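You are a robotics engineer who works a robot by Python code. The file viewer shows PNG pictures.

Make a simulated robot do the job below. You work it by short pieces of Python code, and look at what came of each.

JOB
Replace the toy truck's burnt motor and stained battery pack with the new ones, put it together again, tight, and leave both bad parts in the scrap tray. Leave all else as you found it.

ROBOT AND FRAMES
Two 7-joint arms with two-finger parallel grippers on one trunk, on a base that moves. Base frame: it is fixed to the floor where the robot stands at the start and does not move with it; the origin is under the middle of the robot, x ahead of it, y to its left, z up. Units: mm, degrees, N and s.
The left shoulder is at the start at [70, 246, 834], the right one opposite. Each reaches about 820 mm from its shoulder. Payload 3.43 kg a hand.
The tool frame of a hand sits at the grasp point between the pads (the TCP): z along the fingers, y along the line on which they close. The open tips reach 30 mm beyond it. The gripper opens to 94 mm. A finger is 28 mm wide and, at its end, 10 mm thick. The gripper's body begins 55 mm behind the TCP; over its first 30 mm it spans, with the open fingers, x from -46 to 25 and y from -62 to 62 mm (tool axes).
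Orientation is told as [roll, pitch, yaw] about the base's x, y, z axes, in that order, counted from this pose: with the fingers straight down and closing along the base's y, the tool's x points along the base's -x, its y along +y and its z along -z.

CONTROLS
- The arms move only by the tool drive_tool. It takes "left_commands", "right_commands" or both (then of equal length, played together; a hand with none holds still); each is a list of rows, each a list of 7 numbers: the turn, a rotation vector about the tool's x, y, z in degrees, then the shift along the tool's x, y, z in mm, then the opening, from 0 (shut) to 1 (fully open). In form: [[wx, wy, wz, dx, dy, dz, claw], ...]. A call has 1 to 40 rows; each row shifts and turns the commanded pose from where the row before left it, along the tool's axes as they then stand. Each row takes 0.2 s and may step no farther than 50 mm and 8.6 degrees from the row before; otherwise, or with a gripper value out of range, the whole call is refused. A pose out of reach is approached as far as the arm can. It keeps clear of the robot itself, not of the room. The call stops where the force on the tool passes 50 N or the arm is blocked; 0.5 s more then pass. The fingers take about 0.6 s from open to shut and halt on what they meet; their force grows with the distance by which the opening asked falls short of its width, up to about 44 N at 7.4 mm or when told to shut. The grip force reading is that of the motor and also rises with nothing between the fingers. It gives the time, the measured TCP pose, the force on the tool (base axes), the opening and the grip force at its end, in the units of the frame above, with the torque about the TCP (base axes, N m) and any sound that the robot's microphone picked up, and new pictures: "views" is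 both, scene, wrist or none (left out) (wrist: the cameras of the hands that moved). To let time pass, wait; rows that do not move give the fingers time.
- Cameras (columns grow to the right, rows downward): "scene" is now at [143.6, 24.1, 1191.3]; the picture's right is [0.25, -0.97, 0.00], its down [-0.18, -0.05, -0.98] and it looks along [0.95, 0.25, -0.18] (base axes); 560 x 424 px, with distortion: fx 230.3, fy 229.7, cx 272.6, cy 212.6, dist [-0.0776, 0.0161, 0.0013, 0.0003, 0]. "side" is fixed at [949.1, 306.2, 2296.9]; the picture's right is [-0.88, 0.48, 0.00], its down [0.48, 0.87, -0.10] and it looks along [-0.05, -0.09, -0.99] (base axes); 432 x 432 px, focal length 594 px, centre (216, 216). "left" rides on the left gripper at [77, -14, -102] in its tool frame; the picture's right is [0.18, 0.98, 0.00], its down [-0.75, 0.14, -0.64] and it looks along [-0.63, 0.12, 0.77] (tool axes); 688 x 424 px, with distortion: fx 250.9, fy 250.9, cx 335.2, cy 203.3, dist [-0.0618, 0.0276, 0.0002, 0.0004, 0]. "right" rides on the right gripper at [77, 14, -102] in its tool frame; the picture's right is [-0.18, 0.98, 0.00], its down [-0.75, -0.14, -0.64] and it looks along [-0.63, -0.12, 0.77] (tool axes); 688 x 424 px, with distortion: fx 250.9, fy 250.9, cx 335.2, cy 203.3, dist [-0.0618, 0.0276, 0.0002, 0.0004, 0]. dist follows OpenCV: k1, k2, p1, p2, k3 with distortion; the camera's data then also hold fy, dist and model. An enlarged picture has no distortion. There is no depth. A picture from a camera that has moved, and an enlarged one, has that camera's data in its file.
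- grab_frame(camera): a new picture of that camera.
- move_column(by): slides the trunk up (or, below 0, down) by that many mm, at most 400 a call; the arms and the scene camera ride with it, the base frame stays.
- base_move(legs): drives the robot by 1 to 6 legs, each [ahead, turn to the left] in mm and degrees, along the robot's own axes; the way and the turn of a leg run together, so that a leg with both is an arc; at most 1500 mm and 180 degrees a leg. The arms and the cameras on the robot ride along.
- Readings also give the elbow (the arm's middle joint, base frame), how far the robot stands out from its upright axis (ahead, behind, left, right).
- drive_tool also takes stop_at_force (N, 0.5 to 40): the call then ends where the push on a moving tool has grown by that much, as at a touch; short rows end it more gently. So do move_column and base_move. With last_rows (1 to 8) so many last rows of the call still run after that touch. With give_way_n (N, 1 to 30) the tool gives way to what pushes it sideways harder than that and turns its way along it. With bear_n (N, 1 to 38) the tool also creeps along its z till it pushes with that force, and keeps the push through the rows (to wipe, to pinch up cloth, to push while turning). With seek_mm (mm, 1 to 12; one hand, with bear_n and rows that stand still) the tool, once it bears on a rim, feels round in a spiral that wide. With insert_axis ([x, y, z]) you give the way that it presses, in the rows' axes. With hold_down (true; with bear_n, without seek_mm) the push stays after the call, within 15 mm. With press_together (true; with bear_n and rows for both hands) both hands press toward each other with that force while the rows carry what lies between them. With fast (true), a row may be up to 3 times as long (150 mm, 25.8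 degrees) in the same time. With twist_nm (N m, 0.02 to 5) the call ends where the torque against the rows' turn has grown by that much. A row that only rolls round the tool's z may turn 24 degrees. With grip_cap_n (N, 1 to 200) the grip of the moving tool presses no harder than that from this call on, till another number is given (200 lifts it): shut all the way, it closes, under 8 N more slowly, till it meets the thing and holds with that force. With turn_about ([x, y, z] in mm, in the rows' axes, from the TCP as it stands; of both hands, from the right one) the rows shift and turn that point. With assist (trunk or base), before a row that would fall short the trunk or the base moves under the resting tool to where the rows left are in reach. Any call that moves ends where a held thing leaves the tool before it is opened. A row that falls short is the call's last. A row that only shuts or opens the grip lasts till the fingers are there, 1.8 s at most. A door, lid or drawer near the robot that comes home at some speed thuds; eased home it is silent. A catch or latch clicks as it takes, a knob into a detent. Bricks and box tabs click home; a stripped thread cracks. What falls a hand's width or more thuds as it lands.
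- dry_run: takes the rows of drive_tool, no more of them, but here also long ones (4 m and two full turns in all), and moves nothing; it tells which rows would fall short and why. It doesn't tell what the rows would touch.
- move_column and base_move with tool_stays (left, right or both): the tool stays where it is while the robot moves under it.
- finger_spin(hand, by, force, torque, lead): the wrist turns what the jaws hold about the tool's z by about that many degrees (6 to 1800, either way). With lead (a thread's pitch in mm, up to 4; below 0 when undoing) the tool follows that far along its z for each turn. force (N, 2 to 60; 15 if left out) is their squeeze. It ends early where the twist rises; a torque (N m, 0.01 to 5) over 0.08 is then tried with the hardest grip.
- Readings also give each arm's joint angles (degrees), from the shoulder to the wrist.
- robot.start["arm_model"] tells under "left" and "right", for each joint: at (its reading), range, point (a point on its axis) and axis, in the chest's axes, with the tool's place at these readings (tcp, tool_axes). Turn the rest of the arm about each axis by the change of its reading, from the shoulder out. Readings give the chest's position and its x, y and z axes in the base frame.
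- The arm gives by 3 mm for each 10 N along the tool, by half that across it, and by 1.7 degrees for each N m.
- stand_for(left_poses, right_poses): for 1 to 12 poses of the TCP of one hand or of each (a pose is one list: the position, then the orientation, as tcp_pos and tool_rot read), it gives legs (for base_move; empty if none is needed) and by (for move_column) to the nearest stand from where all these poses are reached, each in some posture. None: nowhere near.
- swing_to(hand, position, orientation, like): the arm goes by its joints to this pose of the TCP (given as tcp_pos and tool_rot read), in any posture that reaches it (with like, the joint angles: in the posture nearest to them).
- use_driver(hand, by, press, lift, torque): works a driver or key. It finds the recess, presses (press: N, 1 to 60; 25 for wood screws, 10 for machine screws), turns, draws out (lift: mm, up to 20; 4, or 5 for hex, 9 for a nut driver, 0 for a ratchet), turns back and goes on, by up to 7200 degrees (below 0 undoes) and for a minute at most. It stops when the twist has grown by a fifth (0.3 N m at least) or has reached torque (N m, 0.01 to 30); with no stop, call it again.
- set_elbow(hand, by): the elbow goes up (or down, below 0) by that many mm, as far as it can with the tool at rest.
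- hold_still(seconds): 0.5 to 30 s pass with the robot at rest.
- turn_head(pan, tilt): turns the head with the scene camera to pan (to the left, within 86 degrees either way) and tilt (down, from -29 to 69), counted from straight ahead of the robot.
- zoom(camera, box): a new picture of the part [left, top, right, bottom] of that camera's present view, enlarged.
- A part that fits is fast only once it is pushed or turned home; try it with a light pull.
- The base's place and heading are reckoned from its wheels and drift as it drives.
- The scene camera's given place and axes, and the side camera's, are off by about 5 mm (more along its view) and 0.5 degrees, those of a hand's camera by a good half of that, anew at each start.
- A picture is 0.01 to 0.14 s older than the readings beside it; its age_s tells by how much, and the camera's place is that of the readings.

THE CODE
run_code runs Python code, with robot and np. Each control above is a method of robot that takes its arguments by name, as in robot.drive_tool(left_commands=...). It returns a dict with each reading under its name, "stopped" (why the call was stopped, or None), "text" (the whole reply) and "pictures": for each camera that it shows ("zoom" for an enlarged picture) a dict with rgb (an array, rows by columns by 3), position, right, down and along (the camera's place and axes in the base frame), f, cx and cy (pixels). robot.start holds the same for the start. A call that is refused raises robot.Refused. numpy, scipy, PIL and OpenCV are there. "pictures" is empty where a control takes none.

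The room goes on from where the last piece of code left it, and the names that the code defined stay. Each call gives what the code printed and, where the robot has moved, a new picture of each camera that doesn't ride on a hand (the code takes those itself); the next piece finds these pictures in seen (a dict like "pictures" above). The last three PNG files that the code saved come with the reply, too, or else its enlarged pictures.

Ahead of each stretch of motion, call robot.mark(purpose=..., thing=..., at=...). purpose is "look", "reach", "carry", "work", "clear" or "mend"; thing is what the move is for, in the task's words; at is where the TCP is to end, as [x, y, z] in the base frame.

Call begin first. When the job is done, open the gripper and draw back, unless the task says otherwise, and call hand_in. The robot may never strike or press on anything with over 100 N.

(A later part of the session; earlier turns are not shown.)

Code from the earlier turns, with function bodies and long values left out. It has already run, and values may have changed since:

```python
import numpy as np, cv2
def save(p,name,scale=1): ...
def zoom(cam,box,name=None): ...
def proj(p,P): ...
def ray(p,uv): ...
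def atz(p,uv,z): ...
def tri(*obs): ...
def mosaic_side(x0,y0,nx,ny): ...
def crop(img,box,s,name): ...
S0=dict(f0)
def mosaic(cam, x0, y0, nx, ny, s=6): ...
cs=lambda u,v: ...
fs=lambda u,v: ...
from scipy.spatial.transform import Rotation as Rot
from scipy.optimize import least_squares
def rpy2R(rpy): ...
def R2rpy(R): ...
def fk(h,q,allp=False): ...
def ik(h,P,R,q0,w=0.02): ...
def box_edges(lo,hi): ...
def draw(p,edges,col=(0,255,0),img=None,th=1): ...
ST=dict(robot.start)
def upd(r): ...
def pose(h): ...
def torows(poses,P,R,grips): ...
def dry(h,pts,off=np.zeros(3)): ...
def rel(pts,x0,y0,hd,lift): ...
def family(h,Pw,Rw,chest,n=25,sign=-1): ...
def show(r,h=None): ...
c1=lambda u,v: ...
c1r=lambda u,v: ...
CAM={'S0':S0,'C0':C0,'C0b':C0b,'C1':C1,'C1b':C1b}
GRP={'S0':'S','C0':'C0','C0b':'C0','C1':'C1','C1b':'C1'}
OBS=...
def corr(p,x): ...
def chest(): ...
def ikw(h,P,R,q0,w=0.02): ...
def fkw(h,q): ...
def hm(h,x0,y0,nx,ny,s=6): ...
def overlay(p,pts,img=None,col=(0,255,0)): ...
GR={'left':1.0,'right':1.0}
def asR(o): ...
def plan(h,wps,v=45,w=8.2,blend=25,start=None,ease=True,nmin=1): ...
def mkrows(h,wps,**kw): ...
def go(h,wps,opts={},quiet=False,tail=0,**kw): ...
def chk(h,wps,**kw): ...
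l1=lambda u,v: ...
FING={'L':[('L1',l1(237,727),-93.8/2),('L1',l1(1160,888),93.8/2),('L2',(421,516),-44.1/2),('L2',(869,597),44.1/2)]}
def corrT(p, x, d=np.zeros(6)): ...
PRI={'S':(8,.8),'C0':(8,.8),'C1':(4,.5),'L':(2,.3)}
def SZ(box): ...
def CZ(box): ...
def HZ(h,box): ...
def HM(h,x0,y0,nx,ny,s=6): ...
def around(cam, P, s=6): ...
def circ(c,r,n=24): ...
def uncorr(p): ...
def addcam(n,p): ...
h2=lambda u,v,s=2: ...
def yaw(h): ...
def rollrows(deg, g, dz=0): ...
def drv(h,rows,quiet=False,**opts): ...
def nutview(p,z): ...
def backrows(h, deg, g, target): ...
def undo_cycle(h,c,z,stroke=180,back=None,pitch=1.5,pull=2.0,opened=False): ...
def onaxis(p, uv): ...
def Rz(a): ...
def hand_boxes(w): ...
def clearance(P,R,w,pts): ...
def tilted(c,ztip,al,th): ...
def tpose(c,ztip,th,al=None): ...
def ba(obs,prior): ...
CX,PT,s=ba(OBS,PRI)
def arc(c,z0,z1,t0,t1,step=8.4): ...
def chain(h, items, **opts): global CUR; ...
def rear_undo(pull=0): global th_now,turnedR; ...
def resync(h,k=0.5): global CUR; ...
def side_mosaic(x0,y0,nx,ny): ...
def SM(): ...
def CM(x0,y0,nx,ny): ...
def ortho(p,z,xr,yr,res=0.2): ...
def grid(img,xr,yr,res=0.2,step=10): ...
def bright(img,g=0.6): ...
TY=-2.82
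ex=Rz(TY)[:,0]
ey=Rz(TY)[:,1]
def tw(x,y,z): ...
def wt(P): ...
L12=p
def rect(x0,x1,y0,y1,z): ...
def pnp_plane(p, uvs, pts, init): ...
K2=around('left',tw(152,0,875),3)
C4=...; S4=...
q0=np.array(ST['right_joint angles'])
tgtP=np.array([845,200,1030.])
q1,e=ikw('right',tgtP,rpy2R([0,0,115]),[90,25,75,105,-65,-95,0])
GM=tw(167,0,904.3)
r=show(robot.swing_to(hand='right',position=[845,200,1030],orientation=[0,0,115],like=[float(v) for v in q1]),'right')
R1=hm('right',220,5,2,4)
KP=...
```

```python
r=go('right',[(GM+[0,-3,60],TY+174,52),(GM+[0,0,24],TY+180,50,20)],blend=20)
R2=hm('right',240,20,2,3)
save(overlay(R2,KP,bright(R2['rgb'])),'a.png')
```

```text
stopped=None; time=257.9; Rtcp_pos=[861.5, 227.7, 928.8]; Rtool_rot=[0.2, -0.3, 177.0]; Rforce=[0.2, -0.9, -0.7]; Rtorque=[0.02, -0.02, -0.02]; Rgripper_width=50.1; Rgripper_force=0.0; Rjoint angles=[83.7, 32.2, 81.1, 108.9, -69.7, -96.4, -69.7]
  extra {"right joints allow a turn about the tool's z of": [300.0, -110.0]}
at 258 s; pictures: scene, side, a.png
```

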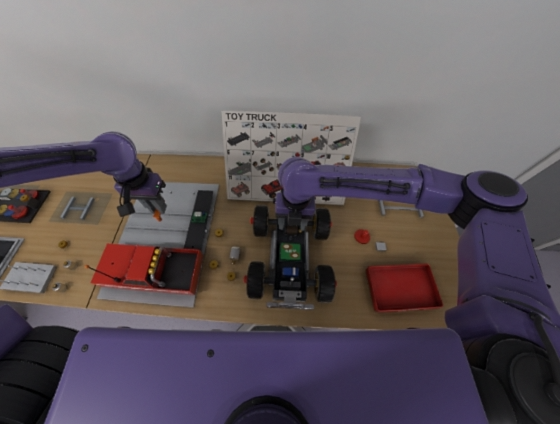

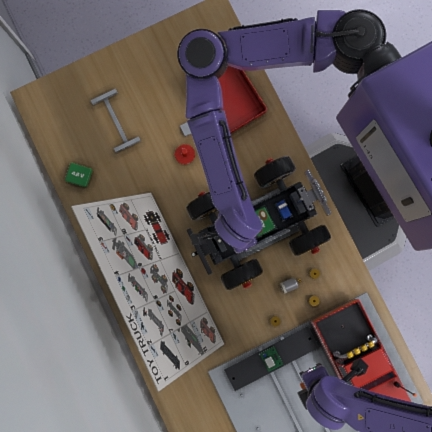

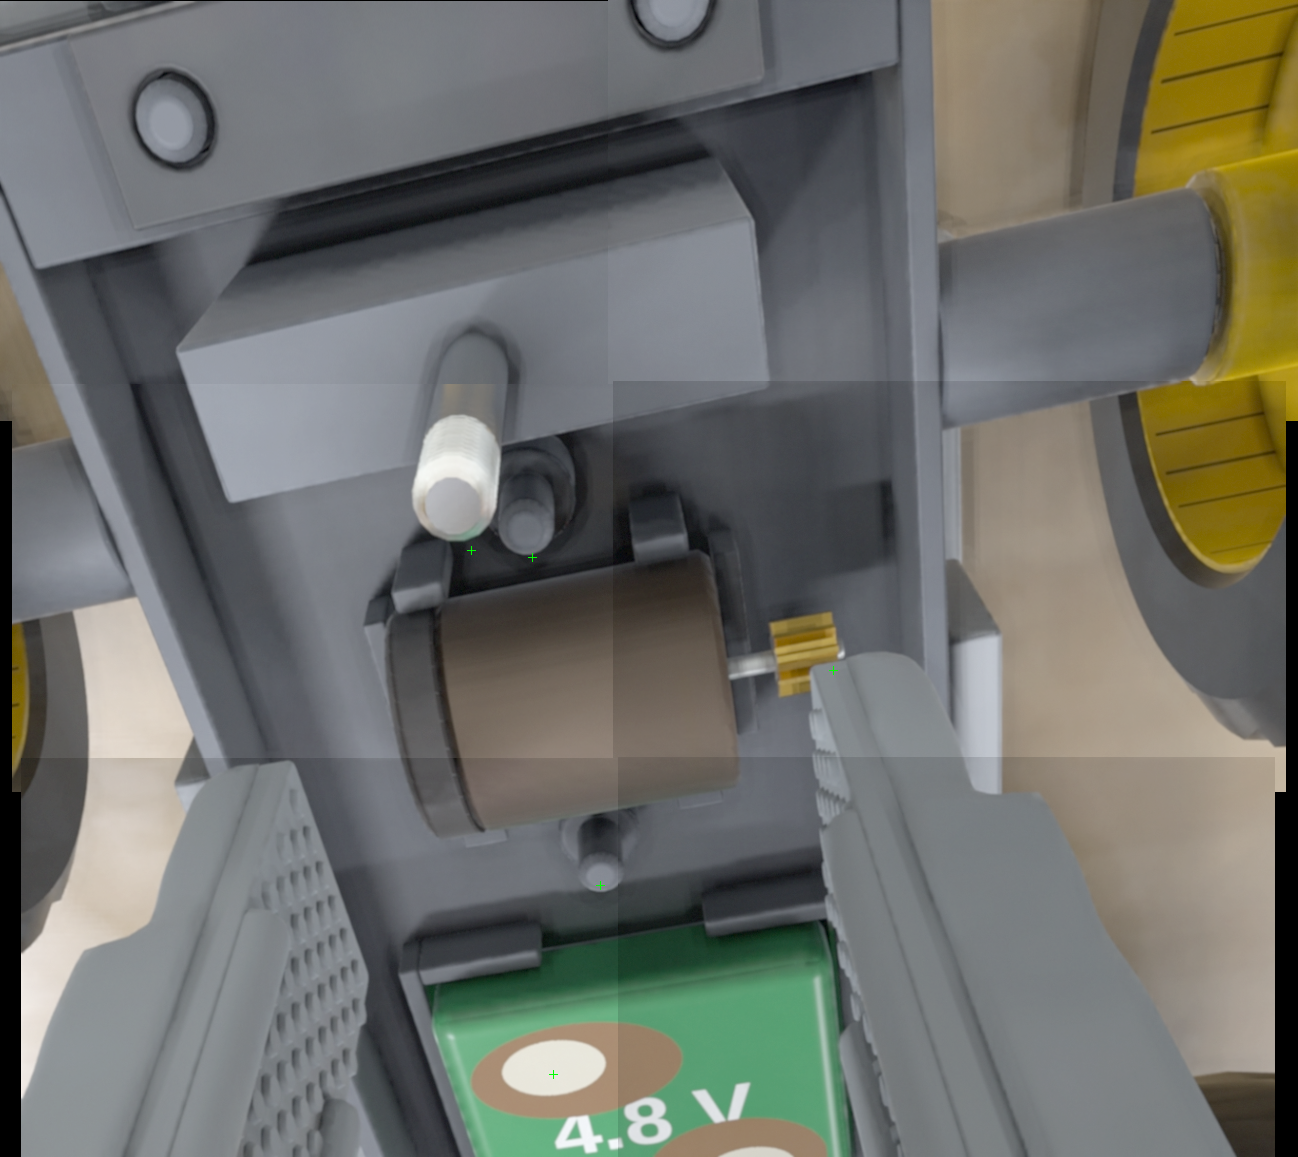

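```python
def raw_fixed(p,g):
    x=CX[g]; q=dict(p); Rc=Rot.from_rotvec(np.radians(x[3:6])).as_matrix()
    q['position']=p['position']-x[:3]
    for k in['right','down','along']: q[k]=Rc.T@p[k]
    return q
CAM['S4']=raw_fixed(S4,'S');GRP['S4']='S'
CAM['C4']=raw_fixed(C4,'C1');GRP['C4']='C4';CX['C4']=CX['C1'].copy()
CAM['R1']=R1;GRP['R1']='Rr';CAM['R2']=R2;GRP['R2']='Rr'
addcam('K2',K2); addcam('L12',L12)
op=lambda p,x,y,z=870:tuple(proj(p,tw(x,y,z))[0])
OBS.update({
'spotA':{'S4':op(S4,112.1,12.9),'C4':op(C4,112.4,13.1),'K2':h2(883.5,62.5),'R1':(806,807),'R2':(554,1067)},
'spotB':{'S4':op(S4,85.9,-12.9),'C4':op(C4,86.25,-12.5),'R1':(981,725)},
'pinF':{'S4':op(S4,143.6,.1),'C4':op(C4,144.5,.1),'R1':(673,703),'R2':(600,874)},
'pinR':{'S4':op(S4,188.5,.5),'C4':op(C4,189.75,.1),'R1':(437,635),'R2':(527,528)},
'shaft':{'S4':op(S4,167,-32.75),'C4':op(C4,166.1,-33.25),'K2':h2(391,492),'R1':(601,486),'R2':(843,651)},
'studR':{'S4':op(S4,208,-2.25),'R1':(257,720),'R2':(453,505)}})
OBS['spare']['R1']=(860,1247)
FING['Rr']=[('R1',(205,882),-46.9),('R1',(1155,710),46.9),('R2',(292,763),-25.05),('R2',(812,667),25.05)]
PRI.update({'Rr':(2,.3),'C4':(5,.5)})
CXold={k:v.copy() for k,v in CX.items()}
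CXn,PTn,s=ba(OBS,PRI); print({k:v.round(2).tolist() for k,v in CXn.items()})
for k in ['spotA','spotB','pinF','pinR','shaft','studR','nutR','nutF','spare','batt']: print(k,wt(PTn[k]),PTn[k])
for c in ['R1','R2']:
    q=corrT(CAM[c],CXn['Rr']); print(c,{k:(proj(q,PTn[k])[0]-OBS[k][c]).round(0).tolist() for k in OBS if c in OBS[k]})
for c,uv,y in FING['Rr']:
    q=corrT(CAM[c],CXn['Rr']); o,d=ray(q,uv); o=q['R'].T@(o-q['tcp']); d=q['R'].T@d; print(c,y,o+d*(29.3-o[2])/d[2])
```

```text
finger [13.7  0.9 29.1] rms 0.84
{'S': [6.66, -4.2, -2.98, -0.13, 0.05, -0.45], 'C0': [-2.15, -5.43, 4.94, 0.02, -0.1, -0.45], 'C1': [2.9, -3.48, 7.75, -0.16, 0.01, 0.08], 'L': [0.62, -1.0, 0.44, -0.09, -0.18, -0.02], 'Rr': [-3.72, 0.83, 3.16, 0.0, 0.05, 0.24], 'C4': [0.49, -2.98, 2.69, -0.39, -0.32, 0.44]}
spotA [112.5  12.4 871.2] [808.  243.7 871.2]
spotB [ 86.3 -13.3 871.3] [780.5 219.2 871.3]
pinF [144.2  -0.2 871.9] [839.  229.5 871.9]
pinR [189.5   0.  871.9] [884.2 227.5 871.9]
shaft [167.4 -33.3 869.4] [860.6 195.3 869.4]
studR [210.1   0.1 924.5] [904.9 226.6 924.5]
nutR [210.   -0.3 927.4] [904.8 226.2 927.4]
nutF [ -0.   -0.1 952.2] [695.  236.7 952.2]
spare [ 30.8 172.9 815.1] [734.2 408.  815.1]
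batt [ 452.8 -313.3  815.5] [1131.8  -98.4  815.5]
R1 {'spare': [-1.0, -4.0], 'spotA': [-1.0, -5.0], 'spotB': [-2.0, -3.0], 'pinF': [-1.0, -3.0], 'pinR': [0.0, -4.0], 'shaft': [-1.0, -6.0], 'studR': [-1.0, -4.0]}
R2 {'spotA': [-5.0, 4.0], 'pinF': [-4.0, 4.0], 'pinR': [-5.0, 5.0], 'shaft': [-5.0, 5.0], 'studR': [-8.0, 6.0]}
R1 -46.9 [ 12.6 -48.4  29.3]
R1 46.9 [13.1 47.9 29.3]
R2 -25.05 [ 14.2 -25.9  29.3]
R2 25.05 [14.7 26.1 29.3]
at 258 s; pictures: none, as the robot has not moved
```

```python
CX=CXn; PT=PTn; CX['L'][1]+=0.7
q=corrT(R2,CX['Rr'])
print(wt(atz(q,(843,651),869.4)),wt(atz(q,(600,874),871.9)),wt(atz(q,(527,528),871.9)))
GM=tw(167.3,-0.8,905.3)
r=go('right',[(GM+[0,0,8],TY+180,47,8),(GM,TY+180,46,4)],blend=1,opts=dict(stop_at_force=4))
M0=around('right',tw(167,0,875),4)
r=drv('right',[[0,0,0,0,0,0,33/94]]+[[0,0,0,0,0,0,33/94]]*2)
GRIP_motor=pose('right'); M1=around('right',tw(167,0,875),4)
save(bright(np.vstack([M0['rgb'],M1['rgb']])),'a.png',1.5)
```

```text
[167.9 -33.9 869.4] [144.6  -0.8 871.9] [189.8  -0.7 871.9]
stopped=None; time=259.6; Rtcp_pos=[863.2, 229.3, 904.4]; Rtool_rot=[-0.3, -0.3, 177.5]; Rforce=[-0.6, 0.4, 0.8]; Rtorque=[0.01, 0.0, -0.01]; Rgripper_width=47.1; Rgripper_force=0.1; Rjoint angles=[80.8, 31.9, 80.8, 107.5, -73.2, -94.3, -71.6]
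  extra {"right joints allow a turn about the tool's z of": [300.0, -100.0]}
stopped=None; time=260.6; Rtcp_pos=[863.1, 229.5, 904.5]; Rtool_rot=[-0.4, 0.2, 177.5]; Rforce=[-0.3, -0.2, 0.1]; Rtorque=[-0.01, 0.03, 0.01]; Rgripper_width=37.0; Rgripper_force=25.3; Rjoint angles=[80.8, 32.0, 80.7, 107.8, -73.9, -94.0, -71.4]
  extra {'left_mean force': [0.11, -0.14, -0.19], 'right_mean force': [-0.49, -0.21, 0.14], "right joints allow a turn about the tool's z of": [300.0, -100.0]}
at 261 s; pictures: scene, side, a.png
```

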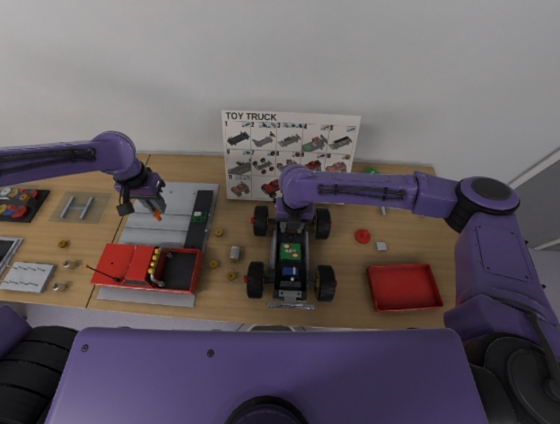

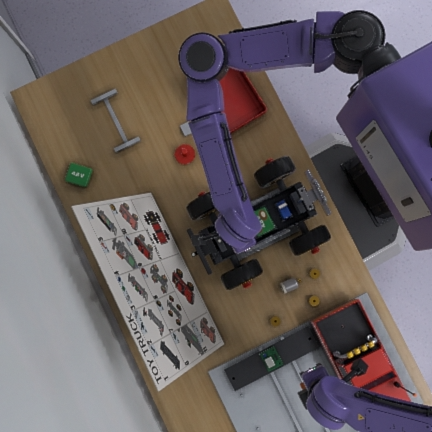

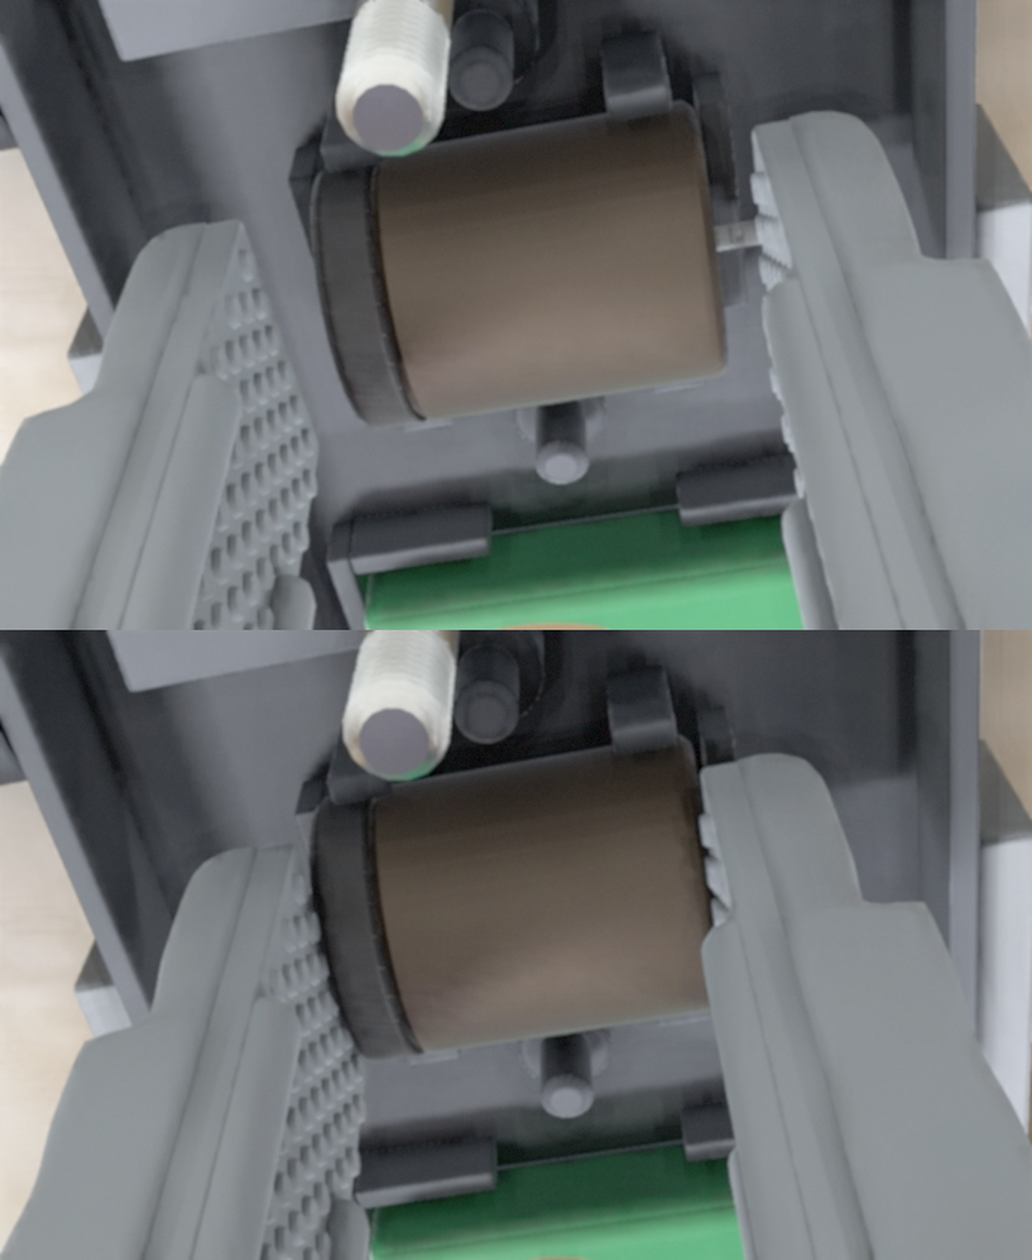

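```python
robot.mark(purpose='carry',thing='burnt motor',at=[715,-45,845])
r=drv('right',[[0,0,0,0,0,-1.5,33/94]]*3+[[0,0,0,0,0,-5,33/94]]*5,stop_at_force=9)
M2=around('right',tw(167,0,880),3); M2pose=pose('right'); M2full=robot.grab_frame(camera='right')['pictures']['right']
save(bright(M2['rgb']),'a.png',1.7)
for uv in [(1012,208),(1193,490),(1008,608),(829,318)]: print(atz(corr(S0,CX['S']),fs(*uv),826))
```

```text
stopped=None; time=262.7; Rtcp_pos=[863.0, 228.7, 933.7]; Rtool_rot=[-0.3, 0.2, 177.5]; Rforce=[0.0, 0.8, -0.4]; Rtorque=[0.02, -0.01, -0.03]; Rgripper_width=37.0; Rgripper_force=25.0; Rjoint angles=[84.9, 32.5, 81.1, 109.5, -69.2, -96.0, -70.1]
  extra {"right joints allow a turn about the tool's z of": [300.0, -110.0]}
[ 644. -206.  826.]
[635.1 -11.2 826. ]
[760.1  -2.5 826. ]
[ 767.2 -199.8  826. ]
at 263 s; pictures: scene, side, a.png
```

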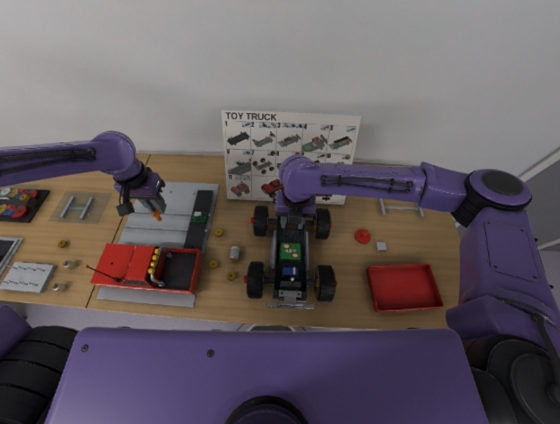

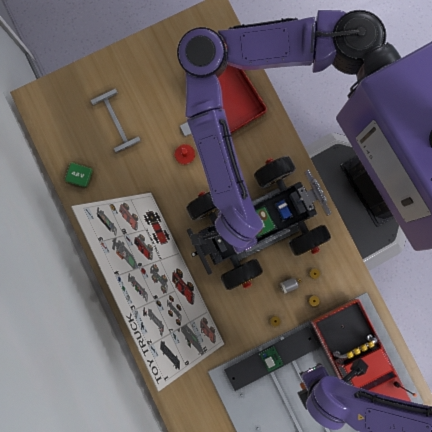

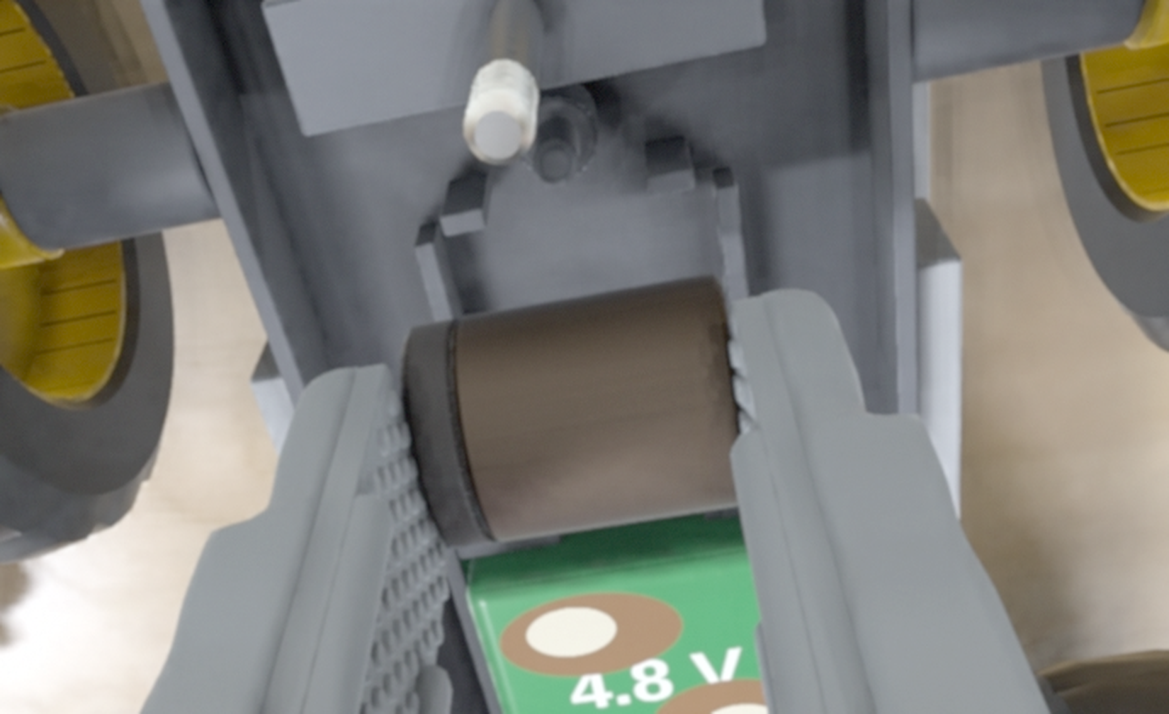

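```python
P,R=pose('right'); GR['right']=33/94
W=[(P+[-3,-5,45],None,None,28),([770,40,975],140),([715,-68,925],120),([715,-68,870],120,None,28)]
t=chk('right',W,blend=35,v=42); print(t)
if 'every row' in t:
    r=go('right',W,blend=35,v=42)
    P,R=pose('right')
    r=go('right',[(P-[0,0,24],None)],v=3,ease=False,opts=dict(stop_at_force=3))
    save(bright(robot.grab_frame(camera='right')['pictures']['right']['rgb'],.8),'a.png')
S5=side_mosaic(255,250,1,1); C5=CM(195,220,1,1)
S6=side_mosaic(200,175,2,2); C6=CM(243,205,1,2)
xr,yr=(70,150),(135,205)
a=np.hstack([grid(ortho(p,817.6,xr,yr,.125),xr,yr,.125) for p in (S5,C5)])
xr,yr=(140,195),(-35,35)
b=np.hstack([grid(bright(ortho(p,865,xr,yr,.125),.45),xr,yr,.125) for p in (S6,C6)])
save(np.vstack([a,b]),'b.png')
```

```text
right hand would fall short: row 10 (row 10: joint 4 at its end (1 is at the shoulder); short by 10.0 mm and 2.0 degrees; another posture of the arm reaches the last pose; with assist the robot looks for a place from which the rows are in reach)
at 263 s; pictures: scene, side, b.png
```

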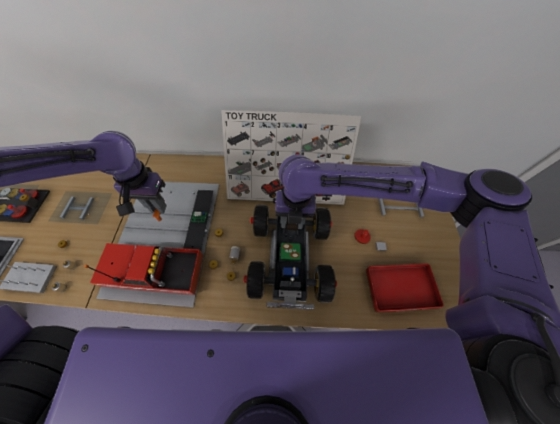

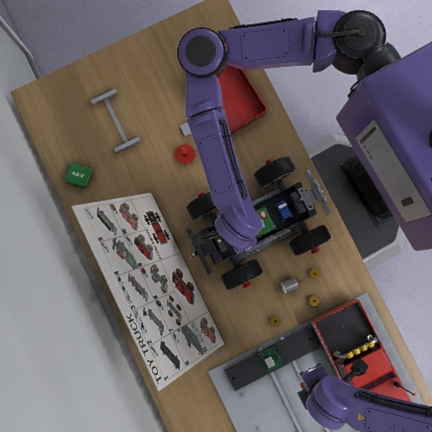

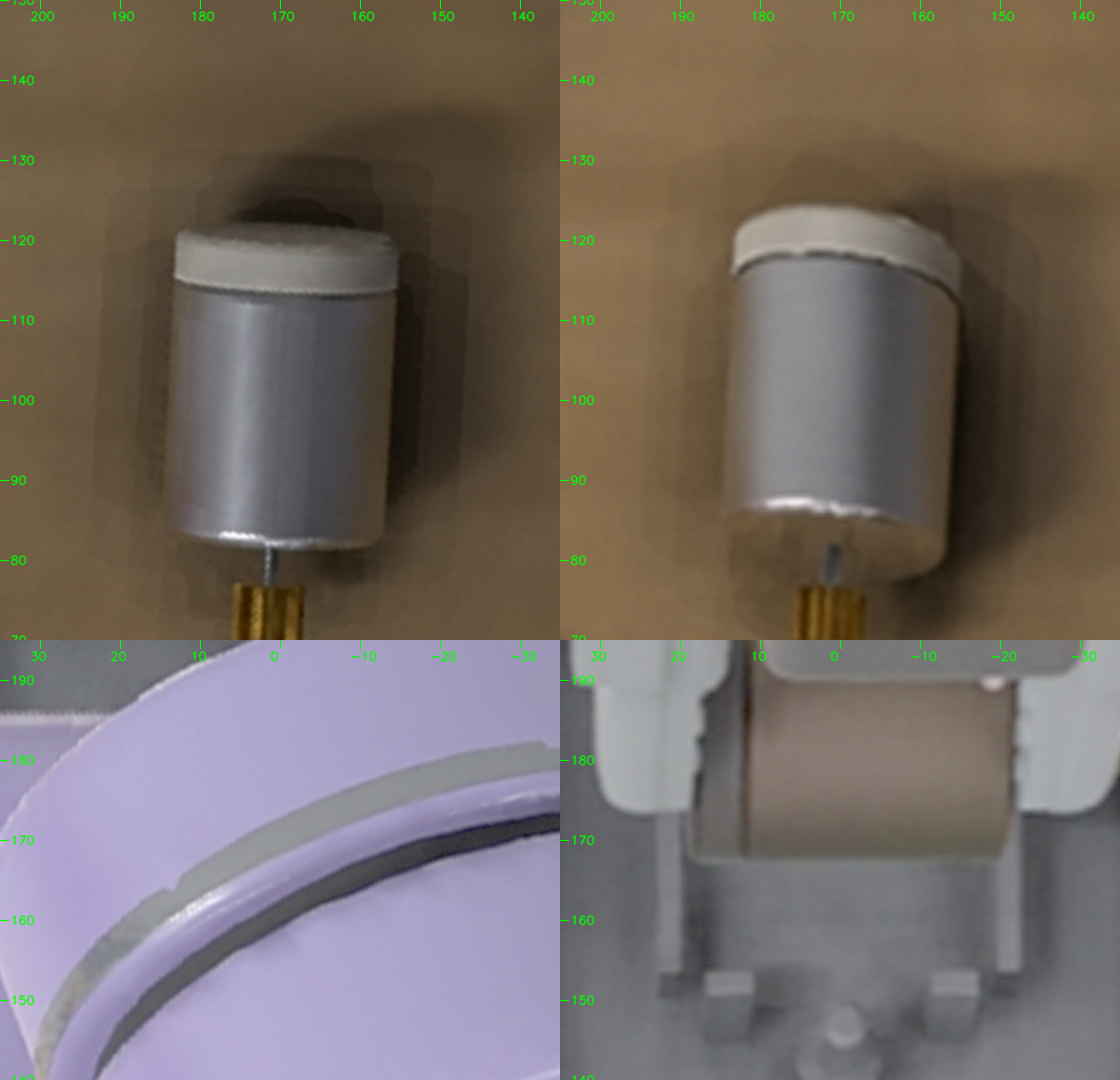

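```python
P,R=pose('right')
W=[(P+[-3,-5,45],None,None,28),([795,20,972],145),([738,-78,918],125),([724,-72,870],120,None,28)]
t=chk('right',W,blend=35,v=42); print(t)
if 'every row' in t:
    r=go('right',W,blend=35,v=42)
    P,R=pose('right')
    r=go('right',[(P-[0,0,24],None)],v=3,ease=False,opts=dict(stop_at_force=3))
    save(bright(robot.grab_frame(camera='right')['pictures']['right']['rgb'],.8),'a.png')
    S6=side_mosaic(200,175,2,2); C6=CM(243,205,1,2)
    xr,yr=(140,195),(-35,35)
    save(np.hstack([grid(bright(ortho(p,865,xr,yr,.1),.45),xr,yr,.1) for p in (S6,C6)]),'b.png')
```

```text
every row is in reach
stopped=None; time=265.8; Rtcp_pos=[722.7, -72.3, 870.3]; Rtool_rot=[0.4, 0.1, 120.0]; Rforce=[0.2, -0.5, -0.6]; Rtorque=[0.05, 0.01, -0.05]; Rgripper_width=37.0; Rgripper_force=26.5; Rjoint angles=[83.1, 101.5, 63.6, 137.1, -92.0, -79.8, -56.7]
  extra {"right joints allow a turn about the tool's z of": [220.0, -110.0]}
stopped=stopped in row 8 (right hand): the force on the tool changed by as much as was asked; the commanded pose now lies on the row's line, as far along as the tool got; time=267.8; Rtcp_pos=[723.3, -71.4, 855.2]; Rtool_rot=[0.4, 0.0, 120.1]; Rforce=[-0.6, 0.4, 0.9]; Rtorque=[0.06, -0.02, -0.02]; Rgripper_width=37.0; Rgripper_force=25.9; Rjoint angles=[82.4, 99.6, 61.6, 135.3, -94.7, -76.6, -56.9]
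  extra {"right joints allow a turn about the tool's z of": [220.0, -110.0], 'stopped in row 8 (right hand)': "the force on the tool changed by as much as was asked; the commanded pose now lies on the row's line, as far along as the tool got"}
at 268 s; pictures: scene, side, a.png, b.png
```

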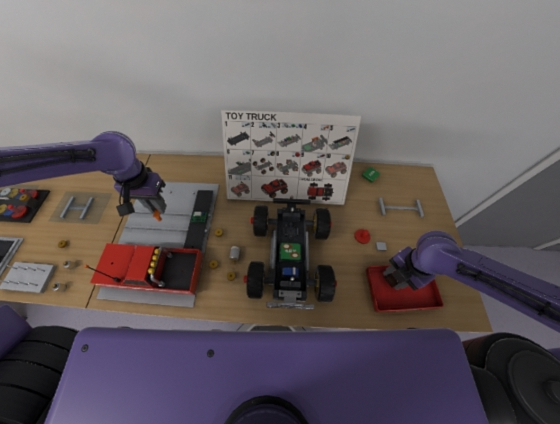

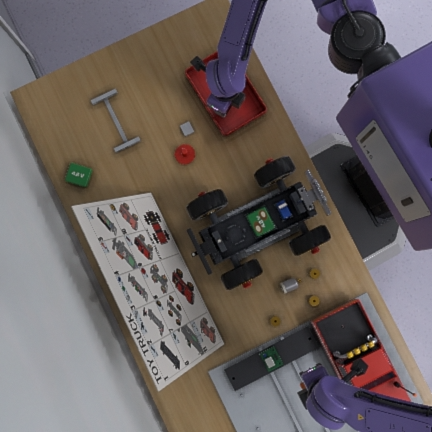

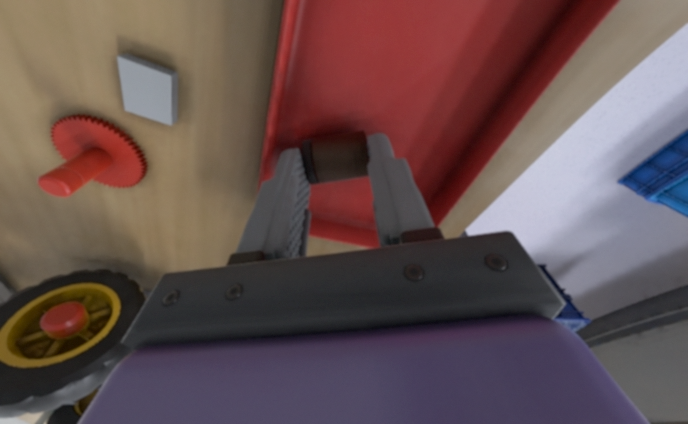

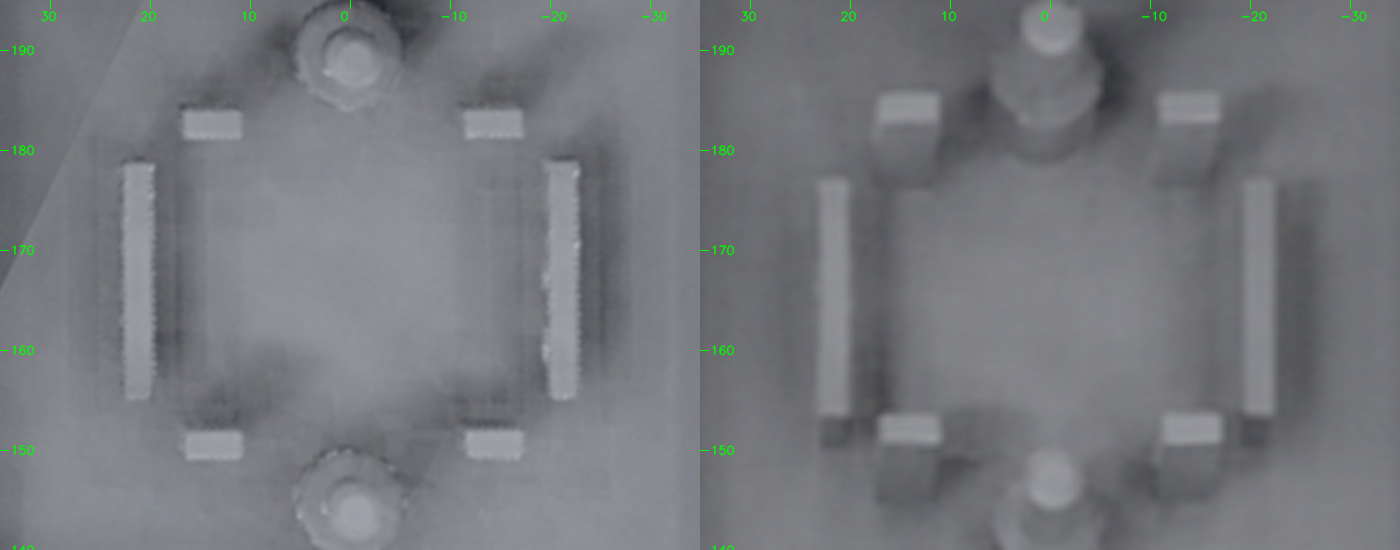

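```python
P,R=pose('right')
GN=tw(101.3,169.9,853.7); YN=84.2
GR['right']=48/94
W=[(P+[3,0,40],None,48,22),([775,-40,955],112),([805,130,985],98),([805,350,975],YN),(GN+[0,0,60],YN,50),(GN+[0,0,24],YN,50,20)]
rows=[[0,0,0,0,0,0,48/94]]+mkrows('right',W,blend=40)
t=robot.dry_run(right_commands=rows+[[0,0,0,0,0,26,.5]])['text']; print(t)
if 'every row' in t:
    robot.mark(purpose='clear',thing='burnt motor',at=[float(x) for x in P+[3,0,40]])
    r=drv('right',[[0,0,0,0,0,0,48/94]],quiet=True)
    robot.mark(purpose='reach',thing='new motor',at=[float(x) for x in GN])
    r=go('right',W,blend=40)
    N0=around('right',GN-[0,0,36],4)
    def cyl(c,ang,r=14,L=38):
        a=Rz(ang)[:,0]; b=Rz(ang)[:,1]; t=np.linspace(0,2*np.pi,25); E=[]
        for s in(-L/2,L/2):
            p=np.array(c)+s*a+r*(np.outer(np.cos(t),b)+np.outer(np.sin(t),[0,0,1])); E+=list(zip(p[:-1],p[1:]))
        return E+[(np.array(c)+a*19,np.array(c)+a*33)]
    save(draw(N0,cyl([GN[0],GN[1],817.6],YN+90)),'a.png',2)
```

```text
every row is in reach
stopped=None; time=272.4; Rtcp_pos=[805.5, 400.9, 878.7]; Rtool_rot=[-0.1, -0.1, 83.9]; Rforce=[-0.4, 1.2, 0.3]; Rtorque=[0.03, 0.02, 0.0]; Rgripper_width=50.0; Rgripper_force=0.0; Rjoint angles=[83.4, -1.9, 73.0, 89.2, -71.3, -87.1, 34.7]
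  extra {"right joints allow a turn about the tool's z of": [150.0, -210.0]}
at 272 s; pictures: scene, side, a.png
```

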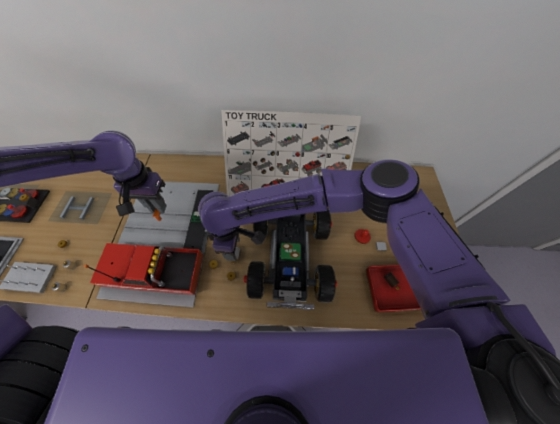

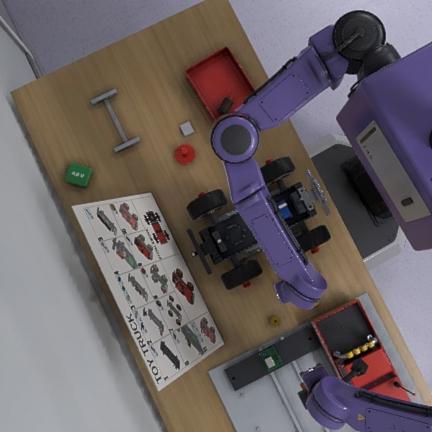

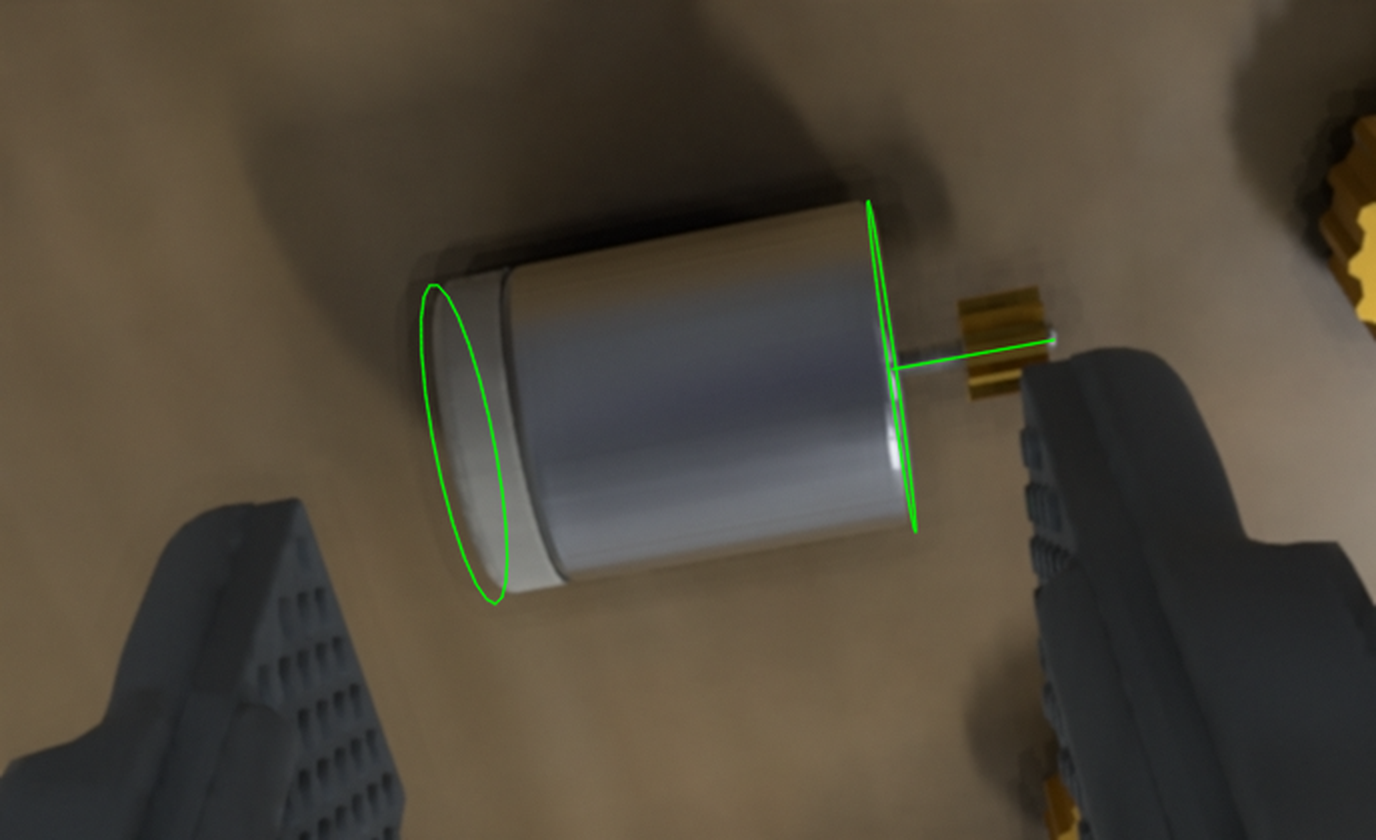

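```python
GN=GN+[-0.4,-0.3,0]
r=go('right',[(GN+[0,0,8],YN,47,8),(GN,YN,46,4)],blend=1,opts=dict(stop_at_force=4))
r=drv('right',[[0,0,0,0,0,0,33/94]]+[[0,0,0,0,0,0,33/94]]*1)
P,R=pose('right')
GM=tw(166.9,-0.1,904.5)
robot.mark(purpose='carry',thing='new motor',at=[float(x) for x in GM])
W=[(P+[0,0,60],None,None,25),([812,385,985],100),(GM+[-8,25,82],160),(GM+[0,0,55],TY+180),(GM+[0,0,22],TY+180,None,18)]
po,_=plan('right',W,blend=25,v=36); print([a.round(0).tolist() for a,b in po])
r=go('right',W,blend=25,v=36)
N1=around('right',tw(167,0,880),3)
def toolbox(h,box):
    return HZ(h,box)
save(bright(N1['rgb']),'a.png',1.7)
```

```text
stopped=None; time=274.0; Rtcp_pos=[804.4, 402.2, 852.5]; Rtool_rot=[-0.1, 0.0, 83.9]; Rforce=[-0.2, 0.7, 0.1]; Rtorque=[0.03, -0.04, 0.0]; Rgripper_width=47.2; Rgripper_force=0.1; Rjoint angles=[81.1, -3.1, 70.7, 86.6, -74.0, -84.2, 33.2]
  extra {"right joints allow a turn about the tool's z of": [150.0, -200.0]}
stopped=None; time=274.8; Rtcp_pos=[804.4, 402.4, 852.8]; Rtool_rot=[-0.2, 0.0, 83.9]; Rforce=[-0.3, -0.7, 0.4]; Rtorque=[-0.02, -0.02, -0.01]; Rgripper_width=37.1; Rgripper_force=22.1; Rjoint angles=[81.1, -3.2, 70.7, 86.5, -74.0, -84.2, 33.2]
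  extra {'left_mean force': [0.23, 0.09, 0.09], 'right_mean force': [-0.01, 0.04, 0.85], "right joints allow a turn about the tool's z of": [150.0, -200.0]}
[[804.0, 402.0, 866.0], [804.0, 402.0, 891.0], [805.0, 401.0, 916.0], [808.0, 394.0, 949.0], [814.0, 379.0, 980.0], [818.0, 367.0, 985.0], [823.0, 351.0, 985.0], [828.0, 334.0, 986.0], [834.0, 316.0, 986.0], [840.0, 298.0, 986.0], [845.0, 280.0, 986.0], [849.0, 270.0, 986.0], [854.0, 252.0, 981.0], [859.0, 236.0, 967.0], [861.0, 230.0, 952.0], [862.0, 228.0, 935.0], [862.0, 228.0, 926.0]]
stopped=None; time=278.7; Rtcp_pos=[864.0, 227.7, 926.7]; Rtool_rot=[0.0, 0.0, 177.6]; Rforce=[0.1, 0.0, -0.3]; Rtorque=[0.02, 0.04, -0.01]; Rgripper_width=37.1; Rgripper_force=21.9; Rjoint angles=[73.7, 32.9, 91.6, 108.9, -71.7, -106.0, -67.7]
  extra {"right joints allow a turn about the tool's z of": [300.0, -110.0]}
at 279 s; pictures: scene, side, a.png
```

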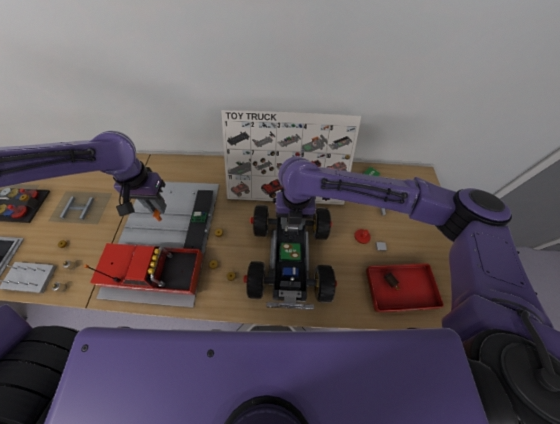

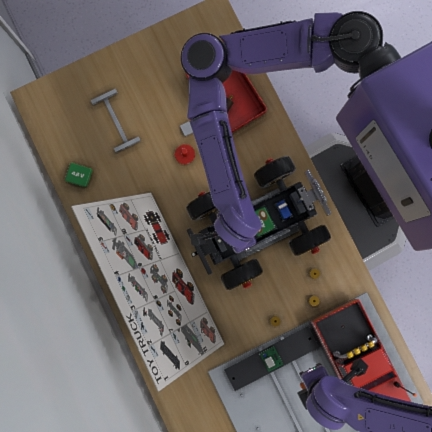

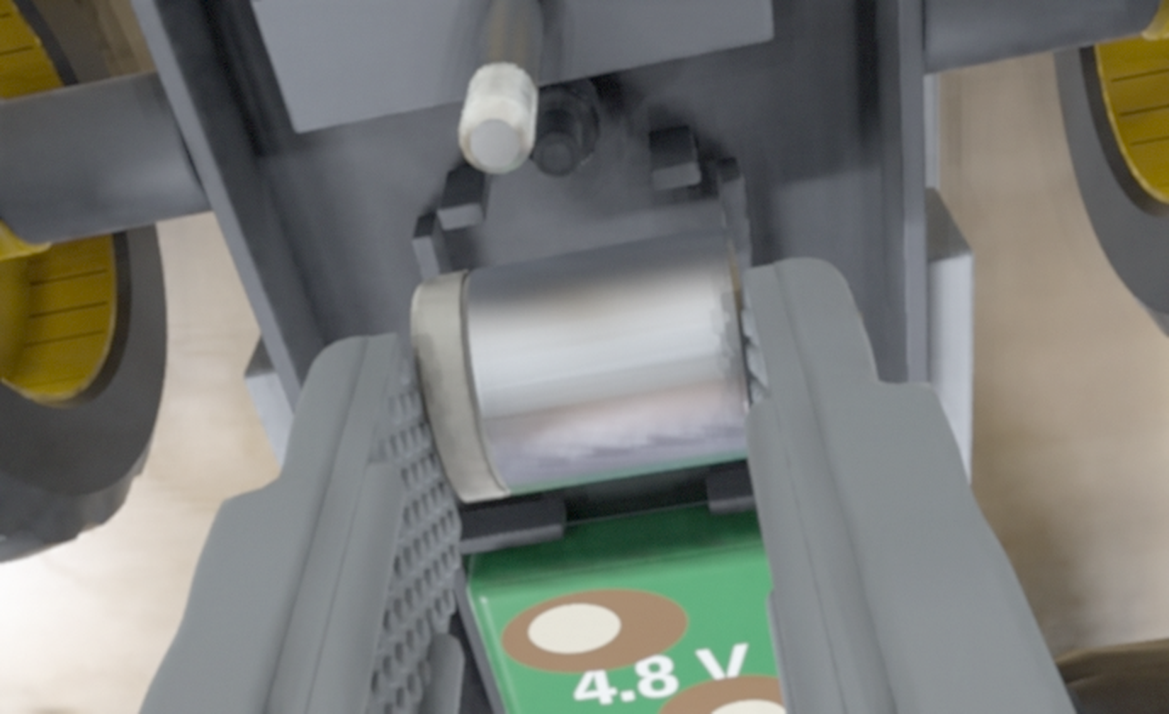

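```python
def locate(p,feats,zsig=1.0):
    """true shift of the hand against its reading, from known chassis points"""
    def f(v):
        q=dict(p); Rc=Rot.from_rotvec(np.radians(v[3:])).as_matrix(); q['position']=p['tcp']+Rc@(p['position']-p['tcp'])+v[:3]
        for k in['right','down','along']: q[k]=Rc@p[k]
        return np.r_[np.concatenate([(proj(q,X)[0]-uv)/(p['f']/750) for X,uv in feats]),v[:2]/3,v[2]/zsig,v[3:]/.15]
    s=least_squares(f,np.zeros(6)); return s.x,np.abs(s.fun[:-6]).max()
H=lambda u,v:h2(u,v,1.7)
fo=[(PT['studR'],H(497,134)),(PT['pinR'],H(555,162)),(PT['spotA'],H(571,631))]
fn=[(PT['studR'],H(494,143)),(PT['pinR'],H(558,155)),(PT['spotA'],H(574,628))]
def motor_in_tool(p,top,bot,z):
    out=[]
    for uv in (top,bot):
        o,d=ray(p,uv); o=p['R'].T@(o-p['tcp']); d=p['R'].T@d; out.append(d/np.linalg.norm(d[[0,2]]))
    m=(out[0]+out[1])/2; ang=np.arccos(out[0][[0,2]]@out[1][[0,2]])/2
    return o+m*(z-o[2])/m[2], o+m/np.linalg.norm(m[[0,2]])*13.9/np.sin(ang)
for p,f,a,b,z in [(M2,fo,H(457,319),H(493,541),35.7),(N1,fn,H(468,271),H(509,495),35.1)]:
    d,e=locate(p,f); print('shift',d,round(e,1),'true tcp in truck axes',wt(p['tcp']+d[:3]),'motor seam in tool',motor_in_tool(p,a,b,z))
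```

```text
shift [ 0.   1.4 -0.1 -0.   0.  -0. ] 0.3 true tcp in truck axes [168.1   1.5 933.6] motor seam in tool (array([ -0.7, -12.3,  35.7]), array([ -1.9, -12.7,  37.9]))
shift [-0.2  1.9 -0.1  0.   0.   0.1] 0.6 true tcp in truck axes [168.9   1.1 926.6] motor seam in tool (array([  1.6, -10.9,  35.1]), array([  0.3, -11.4,  37.5]))
at 279 s; pictures: none, as the robot has not moved
```

```python
P,R=pose('right'); d=-3.0*ex+1.0*ey
r=go('right',[(P+d+[0,0,-5],TY+180,None,3),(P+d+[0,0,-28],TY+180,None,2.5)],blend=1,ease=False,opts=dict(stop_at_force=3.5))
N2=around('right',tw(167,0,875),4)
save(bright(np.vstack([M1['rgb'],N2['rgb']])),'a.png',1.5)
```

```text
stopped=stopped in row 7 (right hand): the force on the tool changed by as much as was asked; the commanded pose now lies on the row's line, as far along as the tool got; time=280.6; Rtcp_pos=[861.1, 230.0, 915.3]; Rtool_rot=[-0.1, 0.0, 177.1]; Rforce=[-0.7, 0.4, 0.0]; Rtorque=[0.01, 0.02, 0.01]; Rgripper_width=37.1; Rgripper_force=21.9; Rjoint angles=[72.0, 32.6, 91.5, 108.7, -73.7, -105.3, -67.2]
  extra {"right joints allow a turn about the tool's z of": [300.0, -110.0], 'stopped in row 7 (right hand)': "the force on the tool changed by as much as was asked; the commanded pose now lies on the row's line, as far along as the tool got"}
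at 281 s; pictures: scene, side, a.png
```

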